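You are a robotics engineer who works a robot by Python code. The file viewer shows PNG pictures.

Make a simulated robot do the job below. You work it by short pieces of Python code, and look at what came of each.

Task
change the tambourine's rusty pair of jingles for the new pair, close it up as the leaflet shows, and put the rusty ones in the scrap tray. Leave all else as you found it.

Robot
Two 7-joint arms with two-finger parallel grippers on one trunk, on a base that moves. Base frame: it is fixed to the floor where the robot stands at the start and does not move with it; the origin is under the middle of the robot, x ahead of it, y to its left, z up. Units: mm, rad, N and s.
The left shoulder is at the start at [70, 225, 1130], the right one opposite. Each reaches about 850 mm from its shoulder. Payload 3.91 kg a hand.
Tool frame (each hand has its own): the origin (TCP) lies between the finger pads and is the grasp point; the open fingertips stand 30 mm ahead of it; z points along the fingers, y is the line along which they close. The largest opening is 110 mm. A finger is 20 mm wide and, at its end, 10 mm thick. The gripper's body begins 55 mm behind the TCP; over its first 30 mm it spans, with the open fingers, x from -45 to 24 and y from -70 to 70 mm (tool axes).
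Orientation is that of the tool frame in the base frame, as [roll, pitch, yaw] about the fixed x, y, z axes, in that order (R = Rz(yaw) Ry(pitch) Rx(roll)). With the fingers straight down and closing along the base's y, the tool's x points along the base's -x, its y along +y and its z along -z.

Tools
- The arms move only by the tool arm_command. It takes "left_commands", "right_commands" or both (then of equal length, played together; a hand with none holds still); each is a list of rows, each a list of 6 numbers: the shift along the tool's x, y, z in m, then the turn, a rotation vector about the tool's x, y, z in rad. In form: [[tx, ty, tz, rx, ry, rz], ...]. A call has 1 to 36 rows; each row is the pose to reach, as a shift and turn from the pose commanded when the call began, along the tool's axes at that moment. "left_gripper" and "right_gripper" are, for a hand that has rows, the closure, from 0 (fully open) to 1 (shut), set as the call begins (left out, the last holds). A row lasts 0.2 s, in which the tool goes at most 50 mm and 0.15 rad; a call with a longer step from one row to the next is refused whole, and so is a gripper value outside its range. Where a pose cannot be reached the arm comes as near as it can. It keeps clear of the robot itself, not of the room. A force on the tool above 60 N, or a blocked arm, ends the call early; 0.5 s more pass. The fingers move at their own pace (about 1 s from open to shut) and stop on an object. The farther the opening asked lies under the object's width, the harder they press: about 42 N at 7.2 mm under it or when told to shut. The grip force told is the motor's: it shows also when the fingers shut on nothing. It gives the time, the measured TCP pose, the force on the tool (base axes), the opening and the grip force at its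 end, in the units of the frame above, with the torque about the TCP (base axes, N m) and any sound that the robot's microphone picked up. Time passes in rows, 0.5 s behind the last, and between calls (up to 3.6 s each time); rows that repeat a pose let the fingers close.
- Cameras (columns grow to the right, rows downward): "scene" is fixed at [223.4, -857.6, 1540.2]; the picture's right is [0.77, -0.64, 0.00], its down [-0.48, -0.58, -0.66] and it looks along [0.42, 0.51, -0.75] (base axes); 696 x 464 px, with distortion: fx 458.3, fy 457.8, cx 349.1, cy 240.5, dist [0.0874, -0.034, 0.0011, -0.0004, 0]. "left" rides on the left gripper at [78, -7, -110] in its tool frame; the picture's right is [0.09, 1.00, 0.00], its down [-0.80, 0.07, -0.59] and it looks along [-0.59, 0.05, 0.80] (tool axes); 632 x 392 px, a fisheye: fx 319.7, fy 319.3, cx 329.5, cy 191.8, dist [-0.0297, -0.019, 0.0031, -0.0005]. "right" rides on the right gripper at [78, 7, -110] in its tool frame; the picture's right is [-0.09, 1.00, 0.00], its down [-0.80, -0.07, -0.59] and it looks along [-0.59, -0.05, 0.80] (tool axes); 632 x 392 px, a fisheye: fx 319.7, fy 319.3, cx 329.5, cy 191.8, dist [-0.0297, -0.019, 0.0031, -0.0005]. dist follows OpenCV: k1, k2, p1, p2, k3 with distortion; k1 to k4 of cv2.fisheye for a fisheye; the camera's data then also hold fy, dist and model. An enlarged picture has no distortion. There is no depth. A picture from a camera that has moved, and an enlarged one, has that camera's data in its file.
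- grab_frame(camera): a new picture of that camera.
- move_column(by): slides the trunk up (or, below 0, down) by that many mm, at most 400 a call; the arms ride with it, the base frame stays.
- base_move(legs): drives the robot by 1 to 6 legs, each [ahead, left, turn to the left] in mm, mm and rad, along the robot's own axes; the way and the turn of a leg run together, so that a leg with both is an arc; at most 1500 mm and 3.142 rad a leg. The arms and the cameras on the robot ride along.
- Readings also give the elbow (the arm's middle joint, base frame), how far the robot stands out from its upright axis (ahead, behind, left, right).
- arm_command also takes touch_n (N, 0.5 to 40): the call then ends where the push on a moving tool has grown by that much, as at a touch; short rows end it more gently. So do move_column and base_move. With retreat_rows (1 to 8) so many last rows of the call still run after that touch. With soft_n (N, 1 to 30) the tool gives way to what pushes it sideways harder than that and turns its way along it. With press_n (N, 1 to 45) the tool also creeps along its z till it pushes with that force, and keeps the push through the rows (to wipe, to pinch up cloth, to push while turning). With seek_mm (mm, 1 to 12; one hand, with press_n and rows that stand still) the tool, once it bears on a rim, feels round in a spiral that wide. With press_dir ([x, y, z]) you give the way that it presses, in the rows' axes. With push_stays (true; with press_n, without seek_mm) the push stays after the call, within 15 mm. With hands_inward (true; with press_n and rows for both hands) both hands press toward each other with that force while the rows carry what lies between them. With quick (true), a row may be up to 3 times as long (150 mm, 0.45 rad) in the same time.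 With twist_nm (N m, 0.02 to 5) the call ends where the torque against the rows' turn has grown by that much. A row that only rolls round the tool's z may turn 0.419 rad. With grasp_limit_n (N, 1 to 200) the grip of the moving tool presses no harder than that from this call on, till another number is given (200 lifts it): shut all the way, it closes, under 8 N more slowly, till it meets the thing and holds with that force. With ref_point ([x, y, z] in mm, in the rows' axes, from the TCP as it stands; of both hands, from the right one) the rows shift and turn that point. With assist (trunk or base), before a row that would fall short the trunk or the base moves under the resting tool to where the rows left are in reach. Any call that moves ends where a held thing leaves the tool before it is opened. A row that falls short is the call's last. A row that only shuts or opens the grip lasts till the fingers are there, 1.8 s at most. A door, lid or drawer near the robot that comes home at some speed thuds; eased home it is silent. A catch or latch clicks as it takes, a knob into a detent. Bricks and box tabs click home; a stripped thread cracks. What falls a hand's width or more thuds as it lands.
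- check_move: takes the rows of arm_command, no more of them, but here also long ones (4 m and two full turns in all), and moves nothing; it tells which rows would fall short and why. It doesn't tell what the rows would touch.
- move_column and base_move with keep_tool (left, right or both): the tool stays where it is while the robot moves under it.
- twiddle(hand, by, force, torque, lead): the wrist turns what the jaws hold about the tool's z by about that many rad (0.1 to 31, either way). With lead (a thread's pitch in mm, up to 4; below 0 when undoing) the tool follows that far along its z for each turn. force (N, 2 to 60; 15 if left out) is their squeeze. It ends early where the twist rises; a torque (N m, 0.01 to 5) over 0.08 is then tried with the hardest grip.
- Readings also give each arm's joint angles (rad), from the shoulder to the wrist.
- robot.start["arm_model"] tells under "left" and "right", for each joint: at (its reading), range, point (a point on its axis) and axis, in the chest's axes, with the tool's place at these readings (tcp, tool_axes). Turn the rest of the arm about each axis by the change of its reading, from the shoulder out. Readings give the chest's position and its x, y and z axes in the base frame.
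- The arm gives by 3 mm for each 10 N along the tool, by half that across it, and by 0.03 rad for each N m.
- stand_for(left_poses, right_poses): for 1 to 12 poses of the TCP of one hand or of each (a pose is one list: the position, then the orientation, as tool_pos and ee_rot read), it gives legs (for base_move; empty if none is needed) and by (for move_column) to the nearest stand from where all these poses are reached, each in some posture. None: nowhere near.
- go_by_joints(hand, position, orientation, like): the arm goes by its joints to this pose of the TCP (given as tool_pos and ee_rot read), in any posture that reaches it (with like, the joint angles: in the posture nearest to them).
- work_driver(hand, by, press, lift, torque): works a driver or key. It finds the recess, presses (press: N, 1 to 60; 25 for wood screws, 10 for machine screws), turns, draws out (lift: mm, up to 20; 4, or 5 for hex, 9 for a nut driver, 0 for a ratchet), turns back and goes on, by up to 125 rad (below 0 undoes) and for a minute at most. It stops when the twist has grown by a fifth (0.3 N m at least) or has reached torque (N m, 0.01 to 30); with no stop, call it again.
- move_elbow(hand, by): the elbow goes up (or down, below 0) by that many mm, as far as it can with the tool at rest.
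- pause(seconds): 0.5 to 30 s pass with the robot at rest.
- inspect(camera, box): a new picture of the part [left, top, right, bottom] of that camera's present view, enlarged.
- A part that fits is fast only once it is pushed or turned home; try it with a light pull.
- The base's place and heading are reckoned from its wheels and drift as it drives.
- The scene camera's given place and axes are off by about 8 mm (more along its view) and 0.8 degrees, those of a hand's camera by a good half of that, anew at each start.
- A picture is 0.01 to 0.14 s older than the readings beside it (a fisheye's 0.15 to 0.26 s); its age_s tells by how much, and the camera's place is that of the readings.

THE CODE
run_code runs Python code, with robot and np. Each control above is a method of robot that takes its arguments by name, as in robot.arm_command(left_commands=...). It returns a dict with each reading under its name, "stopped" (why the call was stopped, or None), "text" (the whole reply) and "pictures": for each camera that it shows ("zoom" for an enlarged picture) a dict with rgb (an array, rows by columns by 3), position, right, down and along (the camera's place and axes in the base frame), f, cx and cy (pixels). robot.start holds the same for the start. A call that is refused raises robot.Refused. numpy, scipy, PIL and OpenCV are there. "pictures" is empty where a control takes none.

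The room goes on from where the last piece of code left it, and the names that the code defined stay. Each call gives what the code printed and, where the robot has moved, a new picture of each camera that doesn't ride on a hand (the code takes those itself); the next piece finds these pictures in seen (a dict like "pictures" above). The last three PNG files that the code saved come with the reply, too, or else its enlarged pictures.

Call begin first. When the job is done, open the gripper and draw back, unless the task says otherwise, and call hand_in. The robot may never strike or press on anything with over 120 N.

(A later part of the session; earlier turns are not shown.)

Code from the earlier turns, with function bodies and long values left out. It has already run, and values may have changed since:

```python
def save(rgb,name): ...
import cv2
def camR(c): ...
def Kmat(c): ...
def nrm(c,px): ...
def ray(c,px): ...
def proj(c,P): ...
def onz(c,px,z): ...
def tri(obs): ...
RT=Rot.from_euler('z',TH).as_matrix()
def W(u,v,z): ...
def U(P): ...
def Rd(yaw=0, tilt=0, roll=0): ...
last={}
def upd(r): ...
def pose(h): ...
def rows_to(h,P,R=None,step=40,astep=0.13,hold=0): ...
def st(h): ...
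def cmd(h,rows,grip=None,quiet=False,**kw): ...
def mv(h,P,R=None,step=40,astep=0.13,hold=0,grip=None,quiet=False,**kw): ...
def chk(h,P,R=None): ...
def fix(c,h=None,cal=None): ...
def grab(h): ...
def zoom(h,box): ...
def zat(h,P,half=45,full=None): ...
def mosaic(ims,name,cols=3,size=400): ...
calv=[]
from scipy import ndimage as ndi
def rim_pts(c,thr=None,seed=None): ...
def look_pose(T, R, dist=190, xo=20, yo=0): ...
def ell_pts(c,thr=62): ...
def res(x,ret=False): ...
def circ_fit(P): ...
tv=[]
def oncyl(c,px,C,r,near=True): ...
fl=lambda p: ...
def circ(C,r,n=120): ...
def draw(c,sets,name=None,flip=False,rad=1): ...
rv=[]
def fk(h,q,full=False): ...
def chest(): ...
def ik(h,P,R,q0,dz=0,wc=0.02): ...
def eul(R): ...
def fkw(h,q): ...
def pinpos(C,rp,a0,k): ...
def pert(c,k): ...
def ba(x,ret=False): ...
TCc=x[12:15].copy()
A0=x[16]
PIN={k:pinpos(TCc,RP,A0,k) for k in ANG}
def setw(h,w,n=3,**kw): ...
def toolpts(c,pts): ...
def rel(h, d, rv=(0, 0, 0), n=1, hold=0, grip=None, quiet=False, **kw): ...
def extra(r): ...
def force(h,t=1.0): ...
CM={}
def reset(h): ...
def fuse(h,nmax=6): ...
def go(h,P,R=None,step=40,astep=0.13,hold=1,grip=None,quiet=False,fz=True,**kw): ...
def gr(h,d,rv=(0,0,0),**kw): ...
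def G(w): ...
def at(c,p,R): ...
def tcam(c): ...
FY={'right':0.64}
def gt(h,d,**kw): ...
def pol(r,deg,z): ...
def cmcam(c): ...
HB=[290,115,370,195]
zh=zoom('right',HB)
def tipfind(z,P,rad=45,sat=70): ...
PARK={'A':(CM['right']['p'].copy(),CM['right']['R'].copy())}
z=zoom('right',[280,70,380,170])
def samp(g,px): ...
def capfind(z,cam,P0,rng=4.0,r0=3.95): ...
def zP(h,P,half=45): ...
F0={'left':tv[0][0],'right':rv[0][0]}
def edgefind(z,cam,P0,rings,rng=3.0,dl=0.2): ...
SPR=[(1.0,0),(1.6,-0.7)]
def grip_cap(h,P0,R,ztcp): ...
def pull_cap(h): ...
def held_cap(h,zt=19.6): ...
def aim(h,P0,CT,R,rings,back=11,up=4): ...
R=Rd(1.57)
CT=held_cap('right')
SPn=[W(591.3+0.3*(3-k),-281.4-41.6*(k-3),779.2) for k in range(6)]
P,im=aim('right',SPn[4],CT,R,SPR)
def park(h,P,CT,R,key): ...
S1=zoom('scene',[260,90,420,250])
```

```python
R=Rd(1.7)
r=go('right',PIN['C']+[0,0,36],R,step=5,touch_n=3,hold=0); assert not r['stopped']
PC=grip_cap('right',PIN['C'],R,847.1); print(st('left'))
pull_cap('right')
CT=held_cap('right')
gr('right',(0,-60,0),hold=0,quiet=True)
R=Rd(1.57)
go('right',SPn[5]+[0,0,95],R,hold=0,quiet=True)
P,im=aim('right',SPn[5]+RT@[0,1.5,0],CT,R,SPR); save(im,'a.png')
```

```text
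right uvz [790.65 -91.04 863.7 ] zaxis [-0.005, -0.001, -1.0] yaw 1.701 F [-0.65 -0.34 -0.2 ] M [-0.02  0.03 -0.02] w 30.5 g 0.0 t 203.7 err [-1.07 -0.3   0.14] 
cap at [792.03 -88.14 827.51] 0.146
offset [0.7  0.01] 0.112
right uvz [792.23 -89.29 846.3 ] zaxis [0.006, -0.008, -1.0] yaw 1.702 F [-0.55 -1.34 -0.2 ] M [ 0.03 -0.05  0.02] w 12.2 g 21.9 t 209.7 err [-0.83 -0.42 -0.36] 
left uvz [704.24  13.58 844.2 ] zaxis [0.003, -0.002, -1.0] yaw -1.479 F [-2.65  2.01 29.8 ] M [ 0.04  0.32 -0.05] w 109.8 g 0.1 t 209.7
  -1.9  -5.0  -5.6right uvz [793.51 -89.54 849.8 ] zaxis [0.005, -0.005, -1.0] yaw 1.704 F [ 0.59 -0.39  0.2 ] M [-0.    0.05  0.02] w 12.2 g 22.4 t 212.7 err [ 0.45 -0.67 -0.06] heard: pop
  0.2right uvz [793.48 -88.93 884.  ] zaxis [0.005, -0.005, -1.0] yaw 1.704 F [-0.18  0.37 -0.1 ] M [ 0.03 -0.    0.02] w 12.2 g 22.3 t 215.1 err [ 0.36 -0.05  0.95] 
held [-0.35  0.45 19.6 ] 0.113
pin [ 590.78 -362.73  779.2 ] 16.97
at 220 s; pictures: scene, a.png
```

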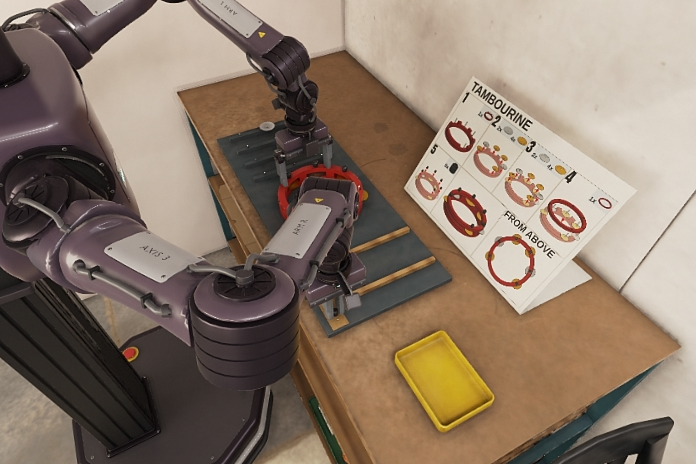

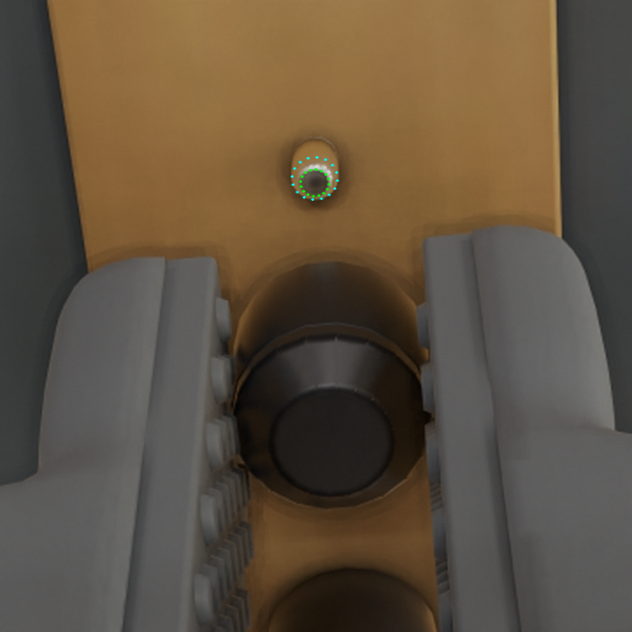

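```python
park('right',P,CT,R,'C')
def unhold(h):
    rel(h,(0,0,15),n=8,quiet=True); rel(h,(0,0,35),n=2,hold=2); reset(h)
    gr(h,(0,0,5),hold=1,quiet=True)
unhold('left')
go('left',PIN['E']+RT@[-20,40,70],Rd(-1.57),grip=G(30),hold=1)
def hold(h,deg,N=30):
    HR=Rd(np.radians(((deg-180)+180)%360-180)+A0)
    go(h,pol(68,deg,880),HR,grip=0,hold=3,quiet=True)
    go(h,pol(68,deg,862),HR,hold=1,quiet=True)
    r=go(h,pol(68,deg,850),step=3,hold=1,touch_n=3,quiet=True); assert not r['stopped']
    r=go(h,pol(68,deg,838),step=1,touch_n=2.5,hold=0); assert r['stopped']
    cmd(h,[[0]*6]*10,press_n=N,push_stays=True)
go('right',pol(100,-96,890),Rd(1.47),grip=0,hold=0,quiet=True)
hold('right',-96)
f=grab('left'); z=zat('left',PIN['E'],90,f); save(z['rgb'],'a.png')
```

```text
right uvz [ 591.51 -361.49  808.8 ] zaxis [0.004, -0.0, -1.0] yaw 1.564 F [ 0.02 -0.1  -1.  ] M [-0.    0.02 -0.01] w 12.2 g 21.7 t 223.8 err [0.4  1.49 0.  ] STOP:stopped in row 12 (right hand): the force on the tool changed by as mu
cap bottom 775.5 [ 0.02 -0.1  -0.2 ]
left uvz [702.22  15.01 879.  ] zaxis [0.002, 0.001, -1.0] yaw -1.479 F [ 0.06 -0.8   0.3 ] M [-0.03  0.03  0.  ] w 109.8 g 0.1 t 231.7  
left uvz [716.87  74.1  899.7 ] zaxis [-0.006, 0.002, -1.0] yaw -1.574 F [ 0.14 -0.69 -0.7 ] M [ 0.02 -0.01 -0.02] w 29.6 g 0.1 t 233.5 err [-0.76 -0.5   1.46] 
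right uvz [ 699.78 -119.46  843.8 ] zaxis [-0.002, 0.002, -1.0] yaw 1.457 F [ 0.75 -0.15 -0.7 ] M [-0.01  0.01  0.  ] w 109.5 g 0.0 t 241.1 err [-0.97  0.24  0.02] STOP:stopped in row 9 (right hand): the force on the tool changed by as muc
right uvz [ 702.31 -119.35  844.5 ] zaxis [-0.001, 0.002, -1.0] yaw 1.457 F [-4.68 -3.09 30.6 ] M [-0.09  0.22  0.07] w 109.6 g 0.1 t 243.2
at 243 s; pictures: scene, a.png
```

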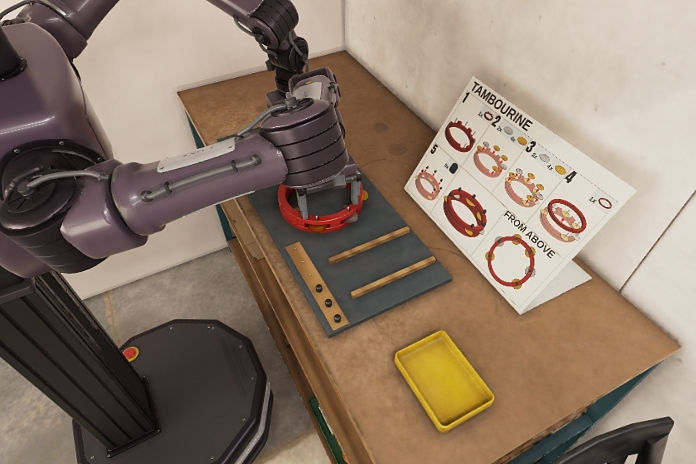

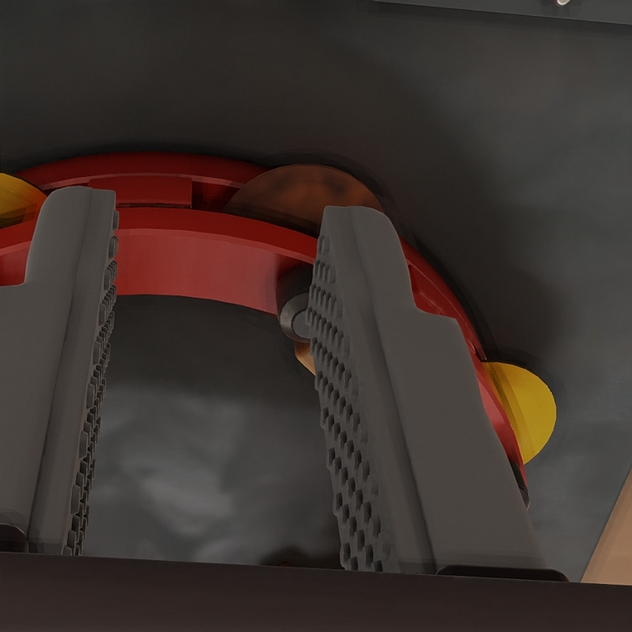

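```python
ct=tcam(z); a=onz(ct,(115,189),30); b=onz(ct,(326,207),30); print(a,b,(a+b)/2)
obs=[]
RPn=[W(u,97,795) for u in (640,707,773)]
ims=[]
for (u,v,zz) in [(707,75,880),(707,115,850)]:
    go('left',W(u,v,zz),Rd(-1.57),grip=G(110),hold=4,quiet=True)
    z=zP('left',RPn[1],135); obs.append((z,cmcam(z))); ims.append(z)
mosaic(ims,'a.png',2,632)
```

```text
[  8.95 -15.62  30.  ] [ 8.41 16.32 30.  ] [ 8.68  0.35 30.  ]
at 246 s; pictures: scene, a.png
```

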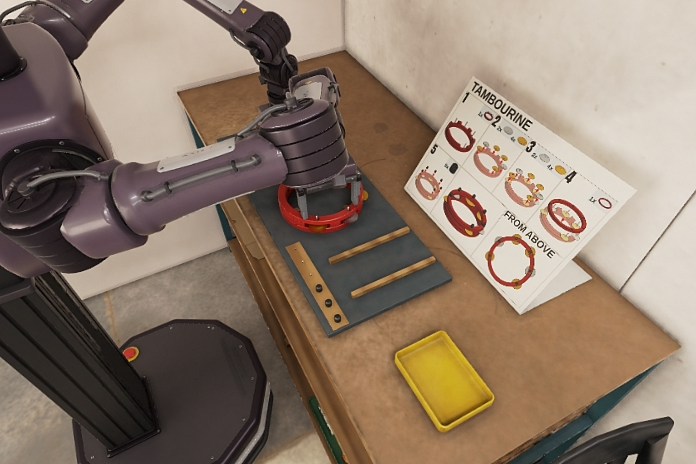

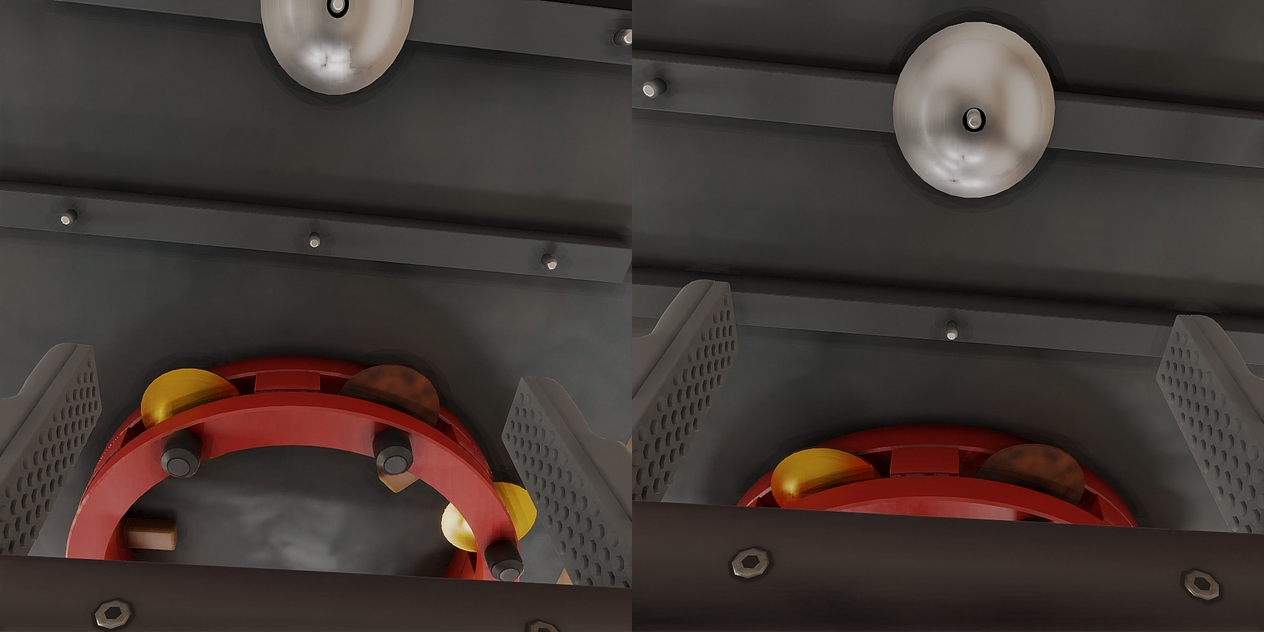

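```python
FY['left']=0.35
c0,c1=obs[0][1],obs[1][1]
P,e=tri([(c0,(315,243)),(c1,(319,335))]); print(U(P),e)
P,e=tri([(c0,(338,5)),(c1,(342,121))]+[(fix(calv[i][1]),p) for i,p in [(7,(337,497)),(8,(310,345)),(9,(246,445)),(10,(394,470)),(6,(400,415))]]); print(U(P),e)
ZR=P[2]
RPn=[onz(c0,p,ZR) for p in [(66,219),(315,243),(551,265)]]; print([U(p) for p in RPn])
R=Rd(-1.57)
go('left',W(690,80,880),R,grip=G(30),hold=0,quiet=True)
go('left',PIN['F']+[0,0,50],R,hold=1,quiet=True)
PF=grip_cap('left',PIN['F'],R,847.8)
pull_cap('left')
CT=held_cap('left')
go('left',RPn[0]+[0,0,85],R,hold=0,quiet=True)
P,im=aim('left',RPn[0],CT,R,SPR); save(im,'a.png')
```

```text
[707.87  97.19 792.43] [0.24, 0.24]
[707.12 159.24 793.07] [1.43, 1.3, 0.8, 2.29, 0.15, 0.16, 0.83]
[array([628.21,  98.57, 793.07]), array([708.08,  97.38, 793.07]), array([787.49,  96.43, 793.07])]
cap at [665.93  27.79 827.51] 0.178
offset [ 0.1 -0.6] 0.122
left uvz [664.56  29.11 849.5 ] zaxis [-0.003, -0.003, -1.0] yaw -1.569 F [ 2.62  1.65 -0.7 ] M [ 0.02 -0.05  0.  ] w 12.4 g 25.7 t 254.4 err [-0.12  1.03  1.24] 
  -3.7  -2.1  -6.0left uvz [665.41  27.95 852.1 ] zaxis [-0.004, -0.004, -1.0] yaw -1.570 F [ 1.   -0.41 -1.  ] M [0.01 0.   0.  ] w 12.4 g 25.5 t 257.6 err [ 0.73 -0.13  0.64] heard: pop
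  -1.0left uvz [664.9   28.46 884.3 ] zaxis [-0.002, -0.002, -1.0] yaw -1.569 F [ 0.26 -0.25  0.3 ] M [-0.   -0.03  0.  ] w 12.4 g 25.2 t 260.2 err [ 0.18  0.32 -0.13] 
held [-0.05  0.1  19.6 ] 0.164
pin [626.01  95.83 793.07] 18.48
at 263 s; pictures: scene, a.png
```

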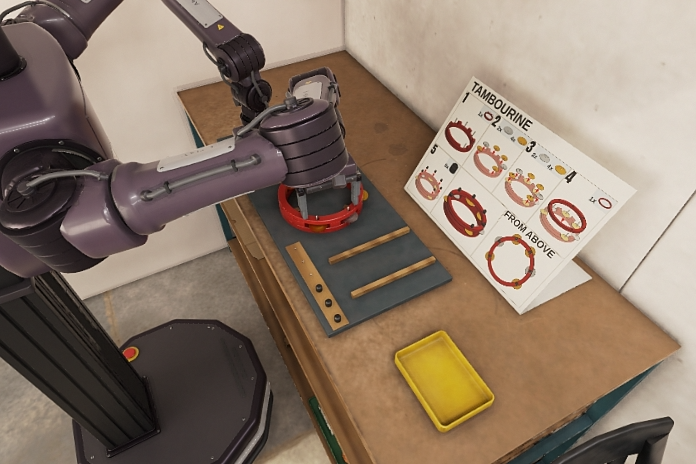

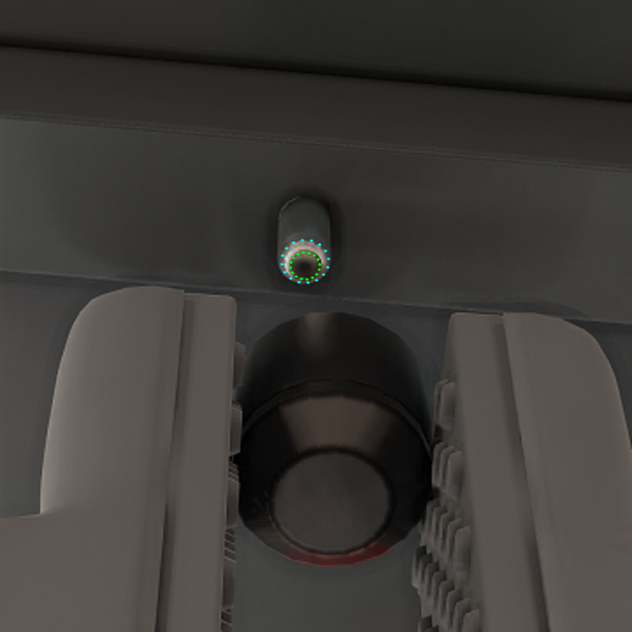

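```python
go('left',P+RT@[25,0,4]-R@CT,hold=1,quiet=True)
r=gr('left',(0,0,-16),step=0.7,touch_n=2,hold=0)
zrail=(CM['left']['p']+R@CT)[2]; print(zrail,force('left'))
z=zoom('left',[230,100,370,200]); save(z['rgb'],'a.png'); zt=z
```

```text
left uvz [651.03  96.36 820.1 ] zaxis [-0.004, -0.003, -1.0] yaw -1.568 F [ 0.27  0.16 -0.5 ] M [-0.    0.01  0.03] w 12.4 g 25.4 t 266.9 err [-0.04  0.38  0.  ] STOP:stopped in row 16 (left hand): the force on the tool changed by as muc
786.8000000000001 [ 0.02 -0.1   0.4 ]
at 268 s; pictures: scene, a.png
```

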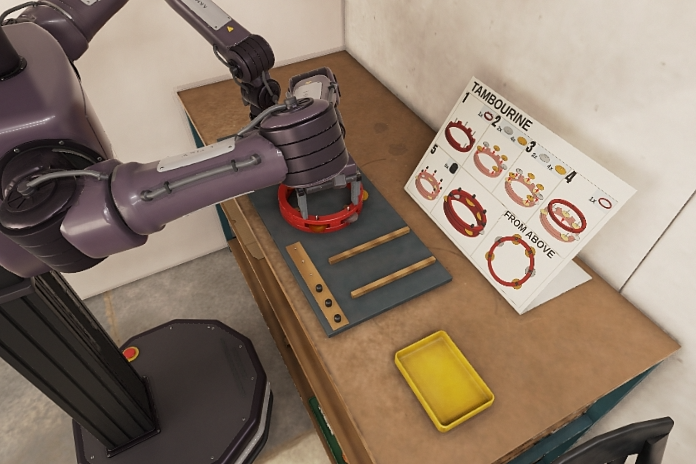

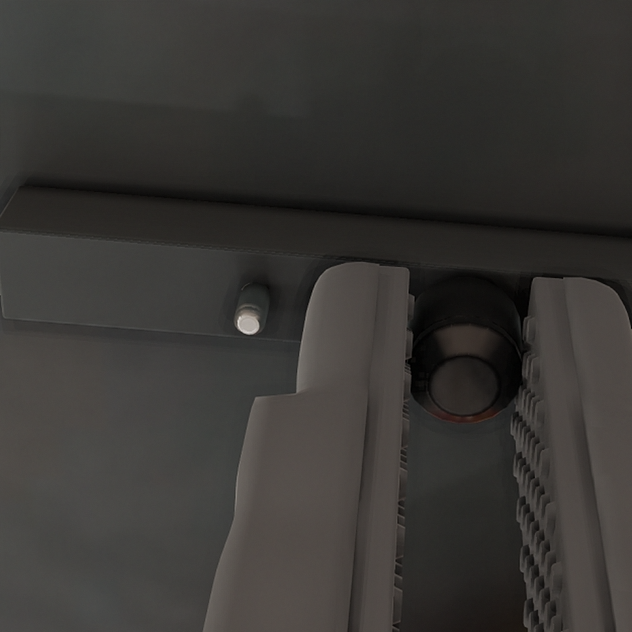

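```python
c=cmcam(zt); b=onz(c,(254,296),786.8); print(U(b),[U(onz(c,(248,325),zz)) for zz in (792,793,794,795)])
def park(h,P,CT,R,key,zmax=776.6,d=10):
    go(h,P+[0,0,3]-R@CT,R,hold=2,quiet=True)
    r=gr(h,(0,0,-d),step=0.7,touch_n=2,hold=0)
    zb=(CM[h]['p']+R@CT)[2]; print('cap bottom',round(zb,1),force(h,0.5))
    assert r['stopped'] and zb<zmax
    PARK[key]=(CM[h]['p'].copy(),CM[h]['R'].copy(),P.copy())
    gt(h,(0,0,0),grip=G(30),hold=4,quiet=True)
    gr(h,(0,0,25),step=8,hold=0,quiet=True); gr(h,(0,0,35),hold=0,quiet=True)
gr('left',(0,0,12),hold=0,quiet=True)
P[2]=793.6
P,im=aim('left',P,CT,R,SPR)
park('left',P,CT,R,'F',788.3,13)
```

```text
[626.29  97.91 786.8 ] [array([626.19,  96.92, 792.  ]), array([626.31,  97.49, 793.  ]), array([626.44,  98.06, 794.  ]), array([626.56,  98.63, 795.  ])]
pin [625.65  97.08 793.6 ] 17.5
left uvz [625.77  96.14 825.2 ] zaxis [0.002, 0.004, -1.0] yaw -1.571 F [ 1.51  1.63 -0.2 ] M [ 0.06 -0.04 -0.02] w 12.4 g 25.5 t 272.5 err [ 0.32 -1.01  0.  ] STOP:stopped in row 10 (left hand): the force on the tool changed by as muc
cap bottom 791.9 [1.66 1.36 0.2 ]
Traceback (most recent call last):
  File "code59", line 14, in <module>
    park('left',P,CT,R,'F',788.3,13)
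    ~~~~^^^^^^^^^^^^^^^^^^^^^^^^^^^^
  File "code59", line 7, in park
    assert r['stopped'] and zb<zmax
           ^^^^^^^^^^^^^^^^^^^^^^^^
AssertionError
at 273 s; pictures: scene, 400_zoom.png
```

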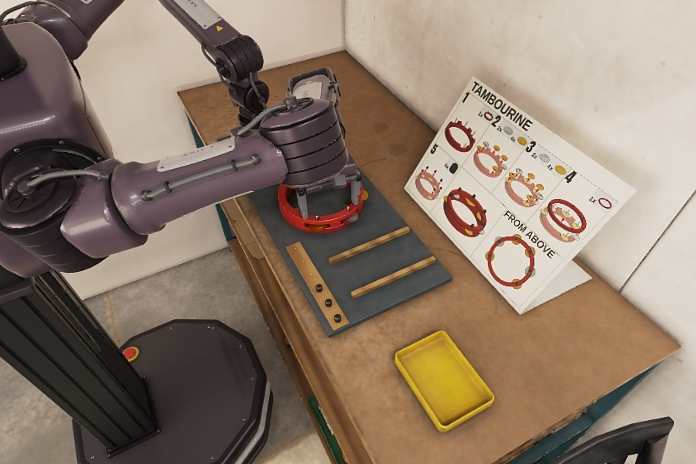

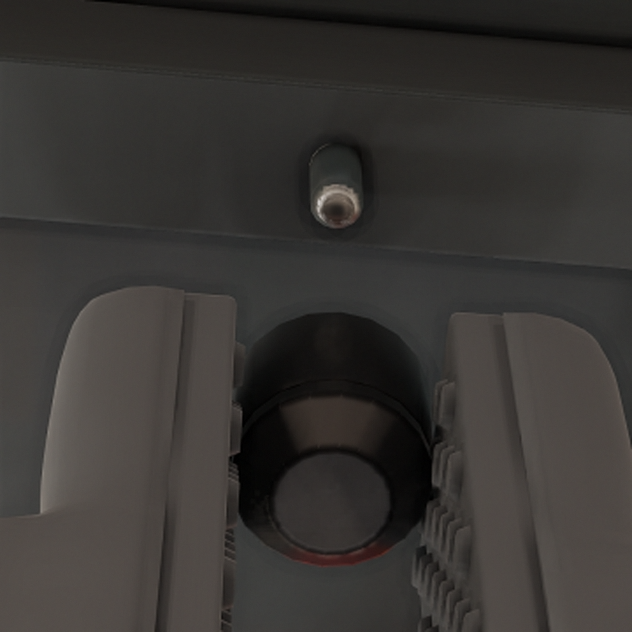

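```python
def sink(h,R,CT,zgoal,tn=2.0,tries=6,k=0.2):
    for i in range(tries):
        zb=(CM[h]['p']+R@CT)[2]
        r=gr(h,(0,0,zgoal-3-zb),step=0.7,touch_n=tn,hold=0,quiet=True)
        F=force(h,1.0); zb=(CM[h]['p']+R@CT)[2]; print('  bottom',round(zb,1),F)
        if zb<zgoal+1.4: return True
        if np.hypot(*F[:2])>0.8: gr(h,(F[0]*k,F[1]*k,0),hold=1,fz=False,quiet=True)
    return False
gr('left',(0.35,0.3,0),hold=1,fz=False)
print(sink('left',R,CT,786.8))
```

```text
left uvz [625.77  96.14 825.4 ] zaxis [0.002, 0.004, -1.0] yaw -1.571 F [1.88 1.3  0.2 ] M [ 0.08 -0.04  0.01] w 12.4 g 25.7 t 273.5 err [-0.03 -1.31  0.2 ] 
left uvz [625.24  97.25 822.1 ] zaxis [0.004, 0.004, -1.0] yaw -1.571 F [ 1.98  1.83 -1.3 ] M [ 0.06 -0.05 -0.02] w 12.4 g 25.6 t 275.1 err [-0.56 -0.19  0.  ] STOP:stopped in row 6 (left hand): the force on the tool changed by as much
  bottom 788.8 [ 2.37  1.91 -0.4 ]
left uvz [625.85  97.28 821.5 ] zaxis [0.0, 0.003, -1.0] yaw -1.571 F [-1.28  0.25 -0.9 ] M [0.04 0.02 0.02] w 12.4 g 25.8 t 278.6 err [-0.43 -0.55  0.  ] STOP:stopped in row 7 (left hand): the force on the tool changed by as much
  bottom 788.2 [-0.35  0.74  0.2 ]
left uvz [625.5   97.51 821.5 ] zaxis [0.0, 0.003, -1.0] yaw -1.571 F [ 0.12 -0.59 -0.1 ] M [ 0.   -0.02  0.01] w 12.4 g 25.8 t 281.1 err [-0.71 -0.46  0.  ] STOP:stopped in row 3 (left hand): the force on the tool changed by as much
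  bottom 788.2 [-0.47  0.31  0.2 ]
left uvz [626.16  98.26 819.9 ] zaxis [0.0, 0.003, -1.0] yaw -1.571 F [-0.16 -0.24  0.4 ] M [ 0.02 -0.02  0.02] w 12.4 g 25.8 t 283.1 err [-0.04  0.28  0.  ] STOP:stopped in row 3 (left hand): the force on the tool changed by as much
  bottom 786.6 [ 0.98 -0.31  0.3 ]
True
at 284 s; pictures: scene
```

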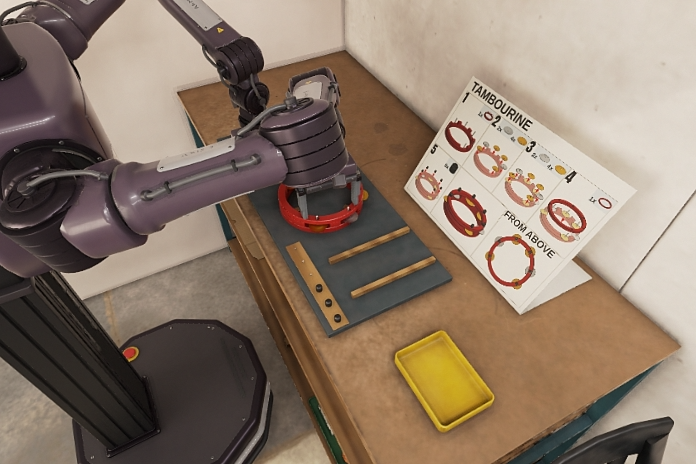

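```python
def letgo(h,key,P):
    PARK[key]=(CM[h]['p'].copy(),CM[h]['R'].copy(),P.copy())
    gt(h,(0,0,0),grip=G(30),hold=4,quiet=True)
    gr(h,(0,0,25),step=8,hold=2,quiet=True); z=zP(h,P,35); gr(h,(0,0,35),hold=0,quiet=True); return z
i1=letgo('left','F',P)
go('left',PIN['E']+[0,0,52],R,hold=1,quiet=True)
PE=grip_cap('left',PIN['E'],R,847.8)
pull_cap('left')
CT=held_cap('left')
for p in RPn: p[2]=793.6
go('left',RPn[1]+[0,0,85],R,hold=0,quiet=True)
P,im=aim('left',RPn[1],CT,R,SPR)
go('left',P+[0,0,3]-R@CT,R,hold=2,quiet=True)
ok=sink('left',R,CT,787.2,tn=2.5); assert ok
i2=letgo('left','E',P)
mosaic([i1,im,i2],'a.png',3,400); print(st('right'))
```

```text
cap at [740.05  34.38 827.51] 0.18
offset [-0.3 -1.2] 0.097
left uvz [739.12  33.81 847.4 ] zaxis [0.004, -0.002, -1.0] yaw -1.574 F [ 2.75 -1.99 -0.5 ] M [-0.04 -0.06 -0.01] w 12.0 g 24.6 t 294.8 err [ 0.45 -0.32 -0.14] 
  0.2  -2.4  -1.6  -4.1left uvz [738.8   34.87 851.3 ] zaxis [0.002, -0.002, -1.0] yaw -1.572 F [ 1.39 -0.33 -0.5 ] M [-0.01 -0.04 -0.02] w 12.0 g 24.6 t 298.3 err [ 0.14  0.74 -0.24] heard: pop
  -0.5left uvz [739.29  33.95 884.  ] zaxis [0.001, -0.002, -1.0] yaw -1.570 F [ 0.14 -0.18 -0.9 ] M [ 0.01 -0.01 -0.02] w 12.0 g 24.1 t 300.7 err [ 0.52 -0.15 -0.45] 
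held [ 1.   0.2 19.6] 0.087
pin [707.35  95.95 793.6 ] 19.17
left uvz [705.83  95.84 824.3 ] zaxis [-0.003, -0.002, -1.0] yaw -1.572 F [-1.16 -0.34 -0.5 ] M [0.   0.03 0.03] w 12.0 g 25.4 t 306.6 err [-1.28  0.89  0.  ] STOP:stopped in row 12 (left hand): the force on the tool changed by as muc
  bottom 791.0 [-2.16  0.58  0.5 ]
left uvz [706.77  96.74 821.4 ] zaxis [-0.001, -0.005, -1.0] yaw -1.573 F [-0.96 -0.81 -0.3 ] M [-0.01  0.01 -0.03] w 12.0 g 25.4 t 309.5 err [0.09 1.68 0.  ] STOP:stopped in row 4 (left hand): the force on the tool changed by as much
  bottom 788.1 [-2.88 -0.38  0.  ]
right uvz [ 700.42 -117.59  842.9 ] zaxis [-0.001, 0.002, -1.0] yaw 1.459 F [-2.33 -3.12 29.7 ] M [-0.13  0.16  0.1 ] w 109.6 g 0.1 t 314.0
at 314 s; pictures: scene, a.png
```

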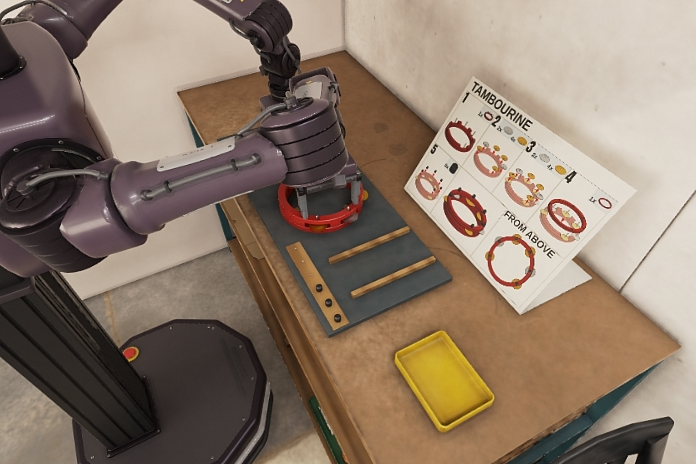

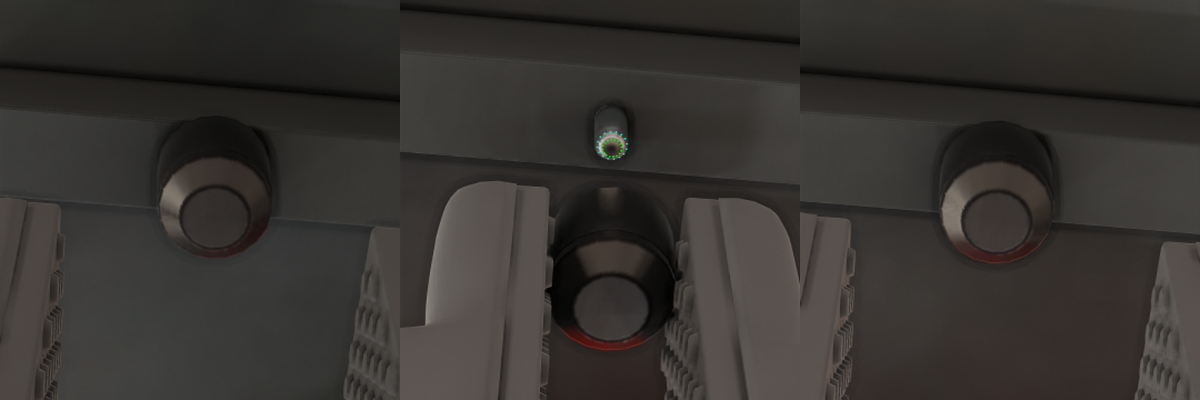

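```python
R=Rd(-1.7)
go('left',PIN['D']+RT@[0,40,52],R,hold=0,quiet=True)
print(chk('left',PIN['D']+[0,0,20],R))
r=go('left',PIN['D']+[0,0,38],R,step=5,touch_n=3,hold=0); assert not r['stopped']
PD=grip_cap('left',PIN['D'],R,847.8)
pull_cap('left')
CT=held_cap('left')
R=Rd(-1.57)
go('left',RPn[2]+[0,0,85],R,hold=0,quiet=True)
P,im=aim('left',RPn[2]+RT@[0,-1,0],CT,R,SPR)
go('left',P+[0,0,3]-R@CT,R,hold=2,quiet=True)
ok=sink('left',R,CT,787.2,tn=2.5); assert ok
i2=letgo('left','D',P)
mosaic([im,i2],'a.png',2,400); print(st('right'))
```

```text
every row is in reach
left uvz [793.32 -16.62 865.8 ] zaxis [-0.001, 0.001, -1.0] yaw -1.694 F [0.  0.  0.2] M [-0.02 -0.02  0.01] w 30.3 g 0.1 t 317.1 err [ 0.25 -0.57  0.22] 
cap at [794.33 -15.49 827.51] 0.154
offset [-1.55  0.  ] 0.102
left uvz [792.91 -17.12 848.2 ] zaxis [0.004, -0.002, -1.0] yaw -1.706 F [1.82 0.06 0.  ] M [-0.02 -0.06 -0.01] w 12.3 g 25.2 t 323.4 err [-0.68 -0.24  0.29] 
  -2.0  -1.9  -6.0left uvz [792.79 -18.06 850.8 ] zaxis [0.002, -0.001, -1.0] yaw -1.705 F [ 0.32 -0.55  0.6 ] M [ 0.   -0.02 -0.01] w 12.3 g 25.0 t 326.6 err [-0.8  -1.18 -0.31] heard: pop
  0.6left uvz [793.42 -17.11 883.7 ] zaxis [0.001, -0.001, -1.0] yaw -1.705 F [ 0.69 -0.37 -0.1 ] M [-0.01 -0.03 -0.03] w 12.3 g 25.1 t 329.2 err [-0.14 -0.2  -0.34] 
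held [ 1.6  0.3 19.6] 0.039
pin [785.83  96.78 793.6 ] 16.32
left uvz [786.77  96.22 820.1 ] zaxis [0.003, 0.0, -1.0] yaw -1.565 F [ 1.32 -0.45  0.1 ] M [-0.01 -0.    0.  ] w 12.3 g 25.7 t 336.7 err [1.54 1.34 0.  ] STOP:stopped in row 17 (left hand): the force on the tool changed by as muc
  bottom 786.8 [ 0.65 -0.17  0.7 ]
right uvz [ 700.72 -117.53  842.9 ] zaxis [-0.001, 0.003, -1.0] yaw 1.459 F [-2.64 -1.56 30.7 ] M [-0.1   0.16  0.05] w 109.6 g 0.1 t 341.2
at 341 s; pictures: scene, a.png
```

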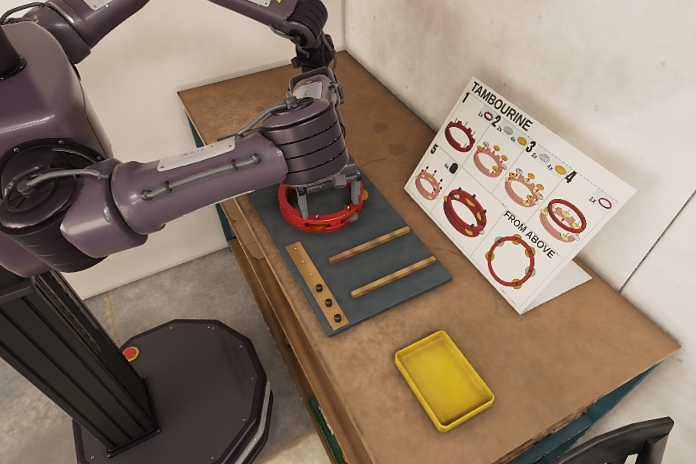

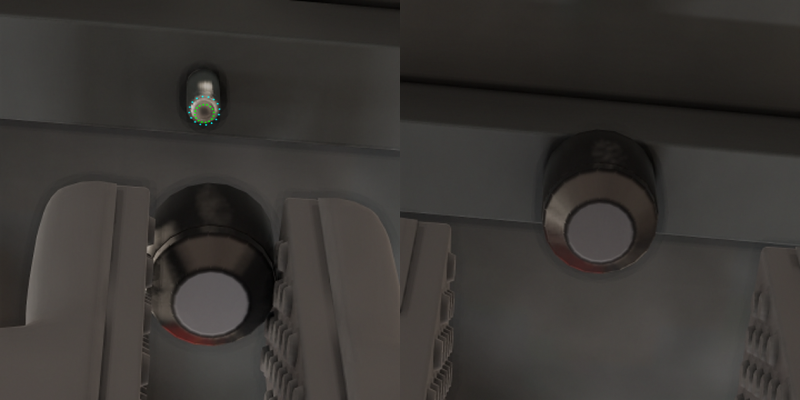

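```python
go('left',W(700,170,900),Rd(-1.57),hold=0,quiet=True)
unhold('right')
go('right',W(705,-95,930),Rd(1.47),hold=3,quiet=True)
z=zP('right',TCc-[0,0,13],135); zr1=(z,cmcam(z))
go('right',W(715,-270,930),Rd(1.47),hold=3,quiet=True)
z2=zP('right',W(720,-280,787),135); zr2=(z2,cmcam(z2))
mosaic([z,z2],'a.png',2,632)
```

```text
right uvz [ 700.07 -118.89  877.9 ] zaxis [-0.002, 0.002, -1.0] yaw 1.457 F [ 0.8   0.06 -0.3 ] M [-0.    0.01  0.01] w 109.6 g 0.2 t 345.8
at 351 s; pictures: scene, a.png
```

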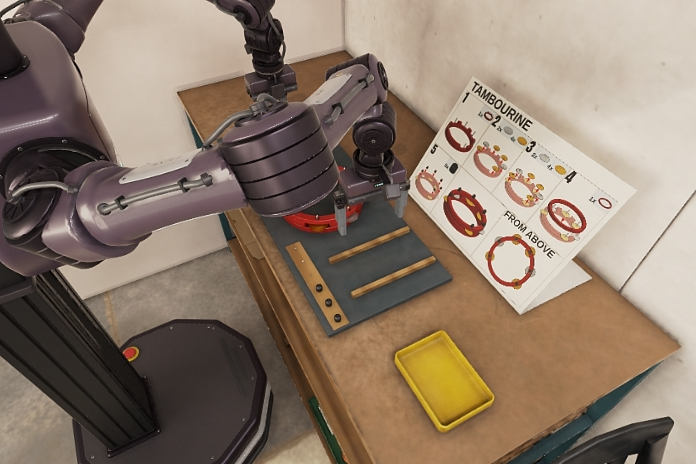

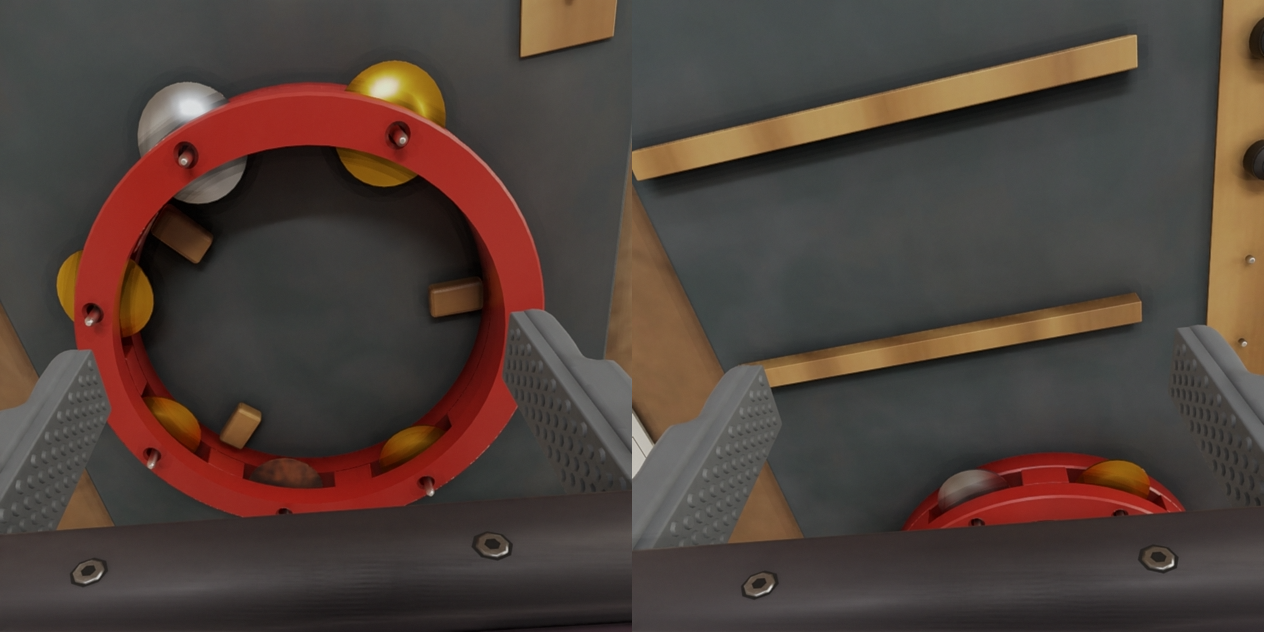

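```python
c=zr2[1]
for p in [(505,36),(505,66),(2,150),(8,180),(509,302),(509,321),(140,386)]: print(U(onz(c,p,786)))
c=zr1[1]
for k,p,q in [('B',(184,161),(186,154)),('A',(402,141),(399,133)),('C',(88,322),(92,313)),('D',(150,466),(152,456)),('F',(430,494),(428,485))]: print(k,U(onz(c,p,823)),U(onz(c,q,814)),U(PIN[k]))
R=Rd(1.57+A0)
go('right',pol(92.5,180,900),R,grip=G(40),hold=1,quiet=True)
go('right',pol(92.5,180,852),R,hold=3)
z=zoom('right',[260,80,400,220]); zz=dict(z); zz.update(at(z,CM['right']['p'],CM['right']['R']))
draw(zz,[circ([*TCc[:2],814],100,240),circ([*TCc[:2],814],84.5,240)],'a.png')
```

```text
[ 641.14 -331.37  786.  ]
[ 641.36 -322.31  786.  ]
[ 837.78 -333.69  786.  ]
[ 841.18 -323.19  786.  ]
[ 641.71 -230.46  786.  ]
[ 641.89 -221.05  786.  ]
[ 825.72 -222.1   786.  ]
B [ 736.46 -138.14  823.  ] [ 736.97 -138.75  814.  ] [ 735.91 -140.    827.51]
A [ 661.91 -129.51  823.  ] [ 661.63 -130.45  814.  ] [ 661.64 -131.28  827.51]
C [793.53 -88.06 823.  ] [794.43 -88.11 814.  ] [792.08 -90.63 827.51]
D [794.47 -11.44 823.  ] [795.56 -10.78 814.  ] [792.98 -15.86 827.51]
F [662.83  32.86 823.  ] [662.41  34.77 814.  ] [663.56  27.92 827.51]
right uvz [616.06 -51.23 853.  ] zaxis [-0.004, -0.002, -1.0] yaw 1.558 F [-0.33 -1.39 -1.1 ] M [-0.02 -0.02  0.  ] w 39.3 g 0.0 t 354.7 err [-0.   -0.08  0.75]
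at 355 s; pictures: scene, a.png
```

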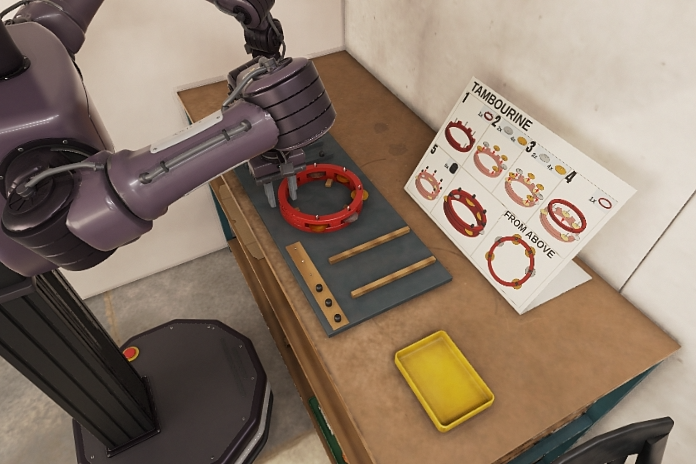

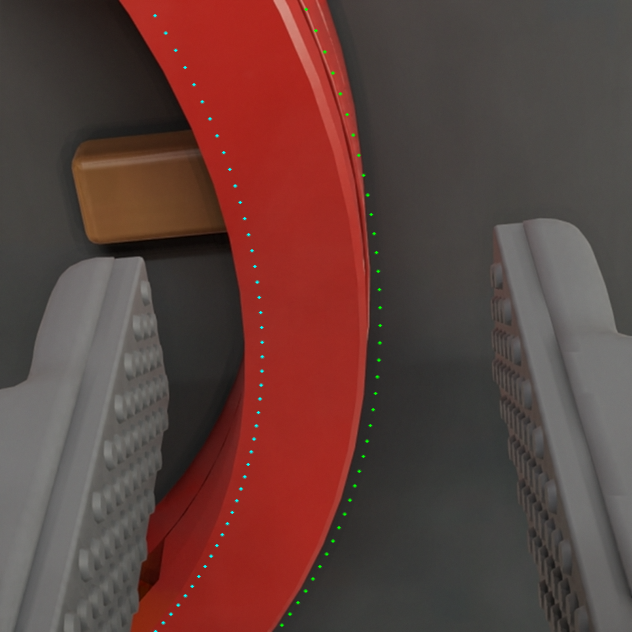

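```python
gr('right',(2.5,0,0),hold=0,quiet=True)
p=CM['right']['p']; r=go('right',[p[0],p[1],835.7],step=2,touch_n=3,hold=3)
z=zoom('right',[260,80,400,220]); ct=tcam(z); zt=835.7-814
def redrun(z,row):
    im=z['rgb'][row].astype(int); m=(im[:,0]>im[:,1]*1.6)&(im[:,0]>90)&(im[:,1]<im[:,2]*1.45); i=np.where(m)[0]; return i.min(),i.max()
for row in (60,150,250,300,350):
    a,b=redrun(z,row); print(row,onz(ct,(a,row),zt),onz(ct,(b,row),zt+1))
save(z['rgb'],'a.png')
```

```text
right uvz [618.24 -51.4  836.3 ] zaxis [-0.004, -0.002, -1.0] yaw 1.558 F [0.02 0.41 0.4 ] M [ 0.02 -0.03  0.  ] w 39.3 g 0.2 t 357.8 err [-0.28 -0.01  0.5 ] 
60 [ 35.22 -16.98  21.7 ] [32.72  5.65 22.7 ]
150 [ 25.12 -13.08  21.7 ] [22.77  7.31 22.7 ]
250 [ 13.02 -10.    21.7 ] [10.83  7.8  22.7 ]
300 [ 6.59 -9.15 21.7 ] [ 4.44  7.84 22.7 ]
350 [-0.11 -8.85 21.7 ] [-2.26  7.63 22.7 ]
at 358 s; pictures: scene, a.png
```

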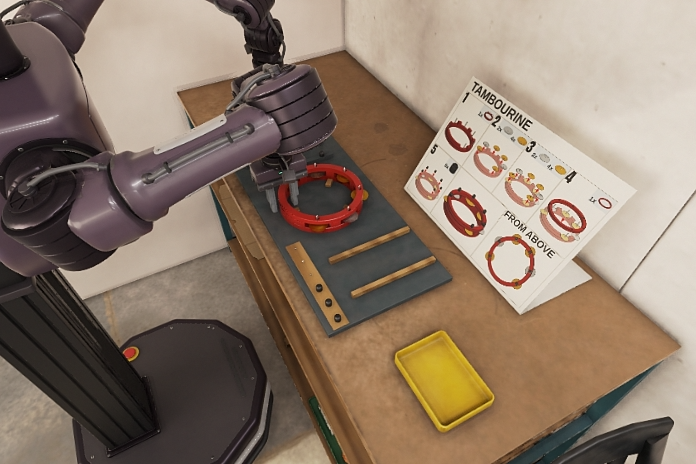

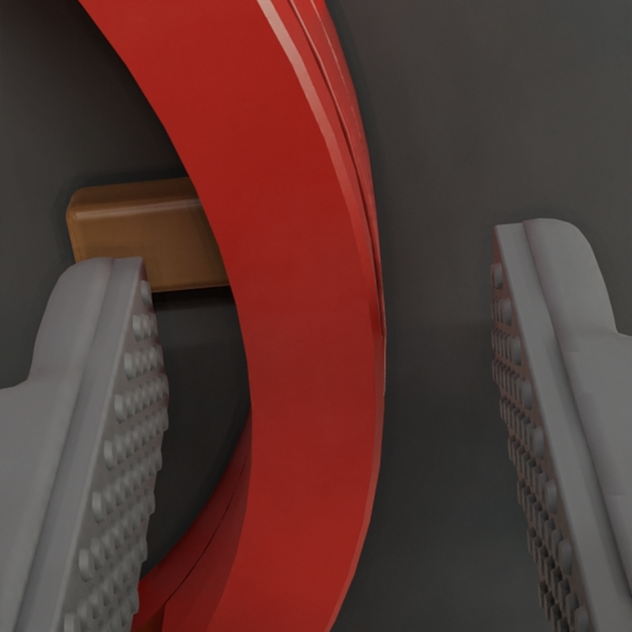

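```python
gt('right',(-0.5,-1.4,0),hold=1,quiet=True)
gt('right',(0,0,0),grip=1,grasp_limit_n=40,hold=7,fz=False)
RING0=(CM['right']['p'].copy(),CM['right']['R'].copy())
ring_g0=zoom('right',[60,0,400,340]); 
for k in range(4):
    gr('right',(0,0,1),hold=2,fz=False)
print(force('right',2),st('right'))
S1=zoom('scene',[265,160,385,250]); save(S1['rgb'],'a.png'); save(ring_g0['rgb'],'b.png')
```

```text
right uvz [619.98 -50.43 836.2 ] zaxis [-0.005, -0.003, -1.0] yaw 1.558 F [-0.88  0.33 -0.2 ] M [0.   0.03 0.04] w 15.6 g 42.4 t 360.7 err [0.03 0.47 0.27] 
right uvz [620.19 -50.49 837.1 ] zaxis [-0.01, -0.003, -1.0] yaw 1.557 F [-0.65  0.17 -0.8 ] M [-0.02  0.15  0.09] w 15.6 g 41.9 t 361.4 err [0.24 0.42 0.17] 
right uvz [619.92 -51.16 838.6 ] zaxis [-0.01, -0.003, -1.0] yaw 1.557 F [-1.18 -0.24 -0.6 ] M [-0.01  0.14  0.07] w 15.6 g 41.8 t 362.1 err [-0.03 -0.25  0.67] 
right uvz [621.04 -52.16 839.1 ] zaxis [-0.01, -0.003, -1.0] yaw 1.555 F [-0.49  0.41 -1.5 ] M [0.03 0.13 0.02] w 15.6 g 42.0 t 362.8 err [ 1.09 -1.25  0.17] 
right uvz [619.64 -49.79 840.2 ] zaxis [-0.008, -0.003, -1.0] yaw 1.555 F [-0.53  0.1  -1.4 ] M [-0.    0.11  0.01] w 15.6 g 41.8 t 363.5 err [-0.31  1.12  0.27] 
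[ 0.29  0.06 -1.  ] right uvz [619.45 -49.83 840.2 ] zaxis [-0.008, -0.003, -1.0] yaw 1.555 F [ 0.29  0.06 -1.  ] M [-0.    0.11  0.  ] w 15.6 g 42.5 t 365.5
at 366 s; pictures: scene, a.png, b.png
```

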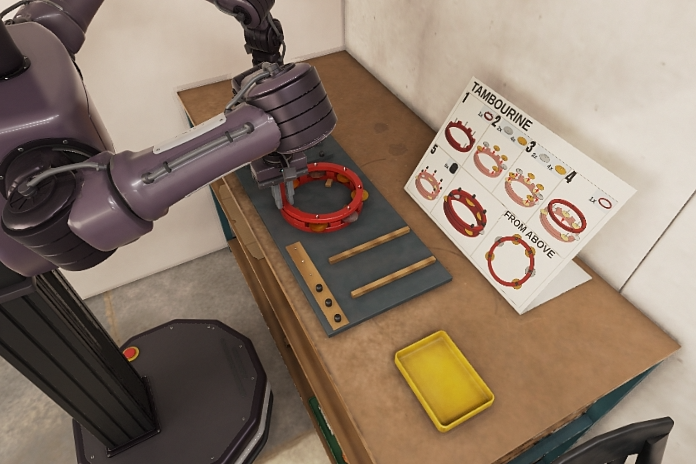

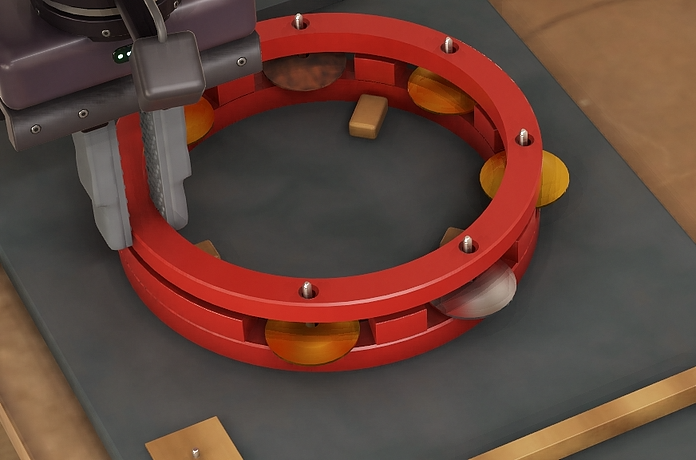

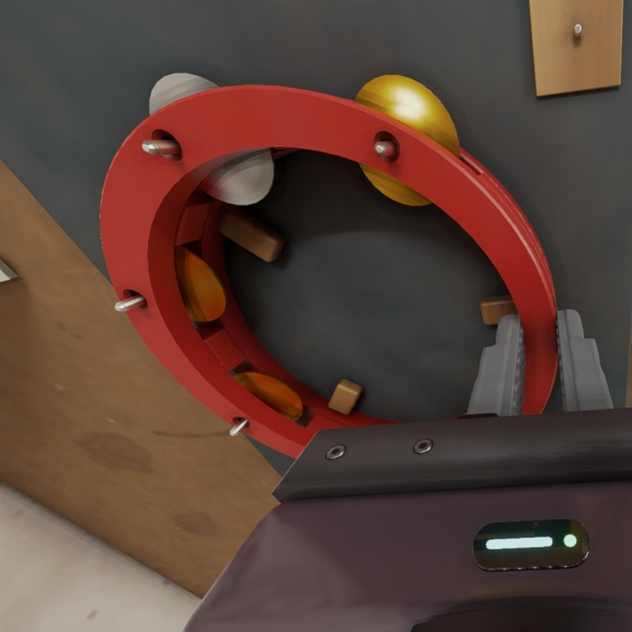

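```python
gr('right',(0,0,2),rv=(0,-0.01,0),hold=2,fz=False)
for k in range(4):
    r=gr('right',(0,0,3),step=1,hold=2,fz=False)
    assert last['right_ft_force'][2]>-3
S1=zoom('scene',[265,150,385,240]); save(S1['rgb'],'a.png')
```

```text
right uvz [619.02 -51.24 840.8 ] zaxis [0.005, 0.002, -1.0] yaw 1.559 F [-0.24  0.16 -1.2 ] M [0.03 0.1  0.01] w 15.6 g 42.3 t 366.2 err [-0.93 -0.33 -1.13] 
right uvz [619.31 -51.18 843.4 ] zaxis [0.005, 0.001, -1.0] yaw 1.557 F [-0.86  0.23 -1.3 ] M [0.01 0.11 0.04] w 15.6 g 42.2 t 367.3 err [-0.64 -0.27 -1.53] 
right uvz [619.06 -51.95 848.6 ] zaxis [0.008, 0.001, -1.0] yaw 1.557 F [ 0.02 -0.1  -0.3 ] M [-0.03  0.12  0.02] w 15.6 g 41.7 t 368.4 err [-0.89 -1.04  0.67] 
right uvz [618.69 -51.1  851.3 ] zaxis [0.008, 0.001, -1.0] yaw 1.557 F [ 0.29  0.57 -0.5 ] M [ 0.01  0.1  -0.01] w 15.6 g 42.3 t 369.5 err [-1.27 -0.2   0.37] 
right uvz [620.67 -51.32 852.3 ] zaxis [0.008, 0.001, -1.0] yaw 1.557 F [-0.04 -0.31 -1.2 ] M [-0.01  0.09  0.01] w 15.6 g 42.1 t 370.6 err [ 0.72 -0.41 -1.63]
at 371 s; pictures: scene, a.png
```

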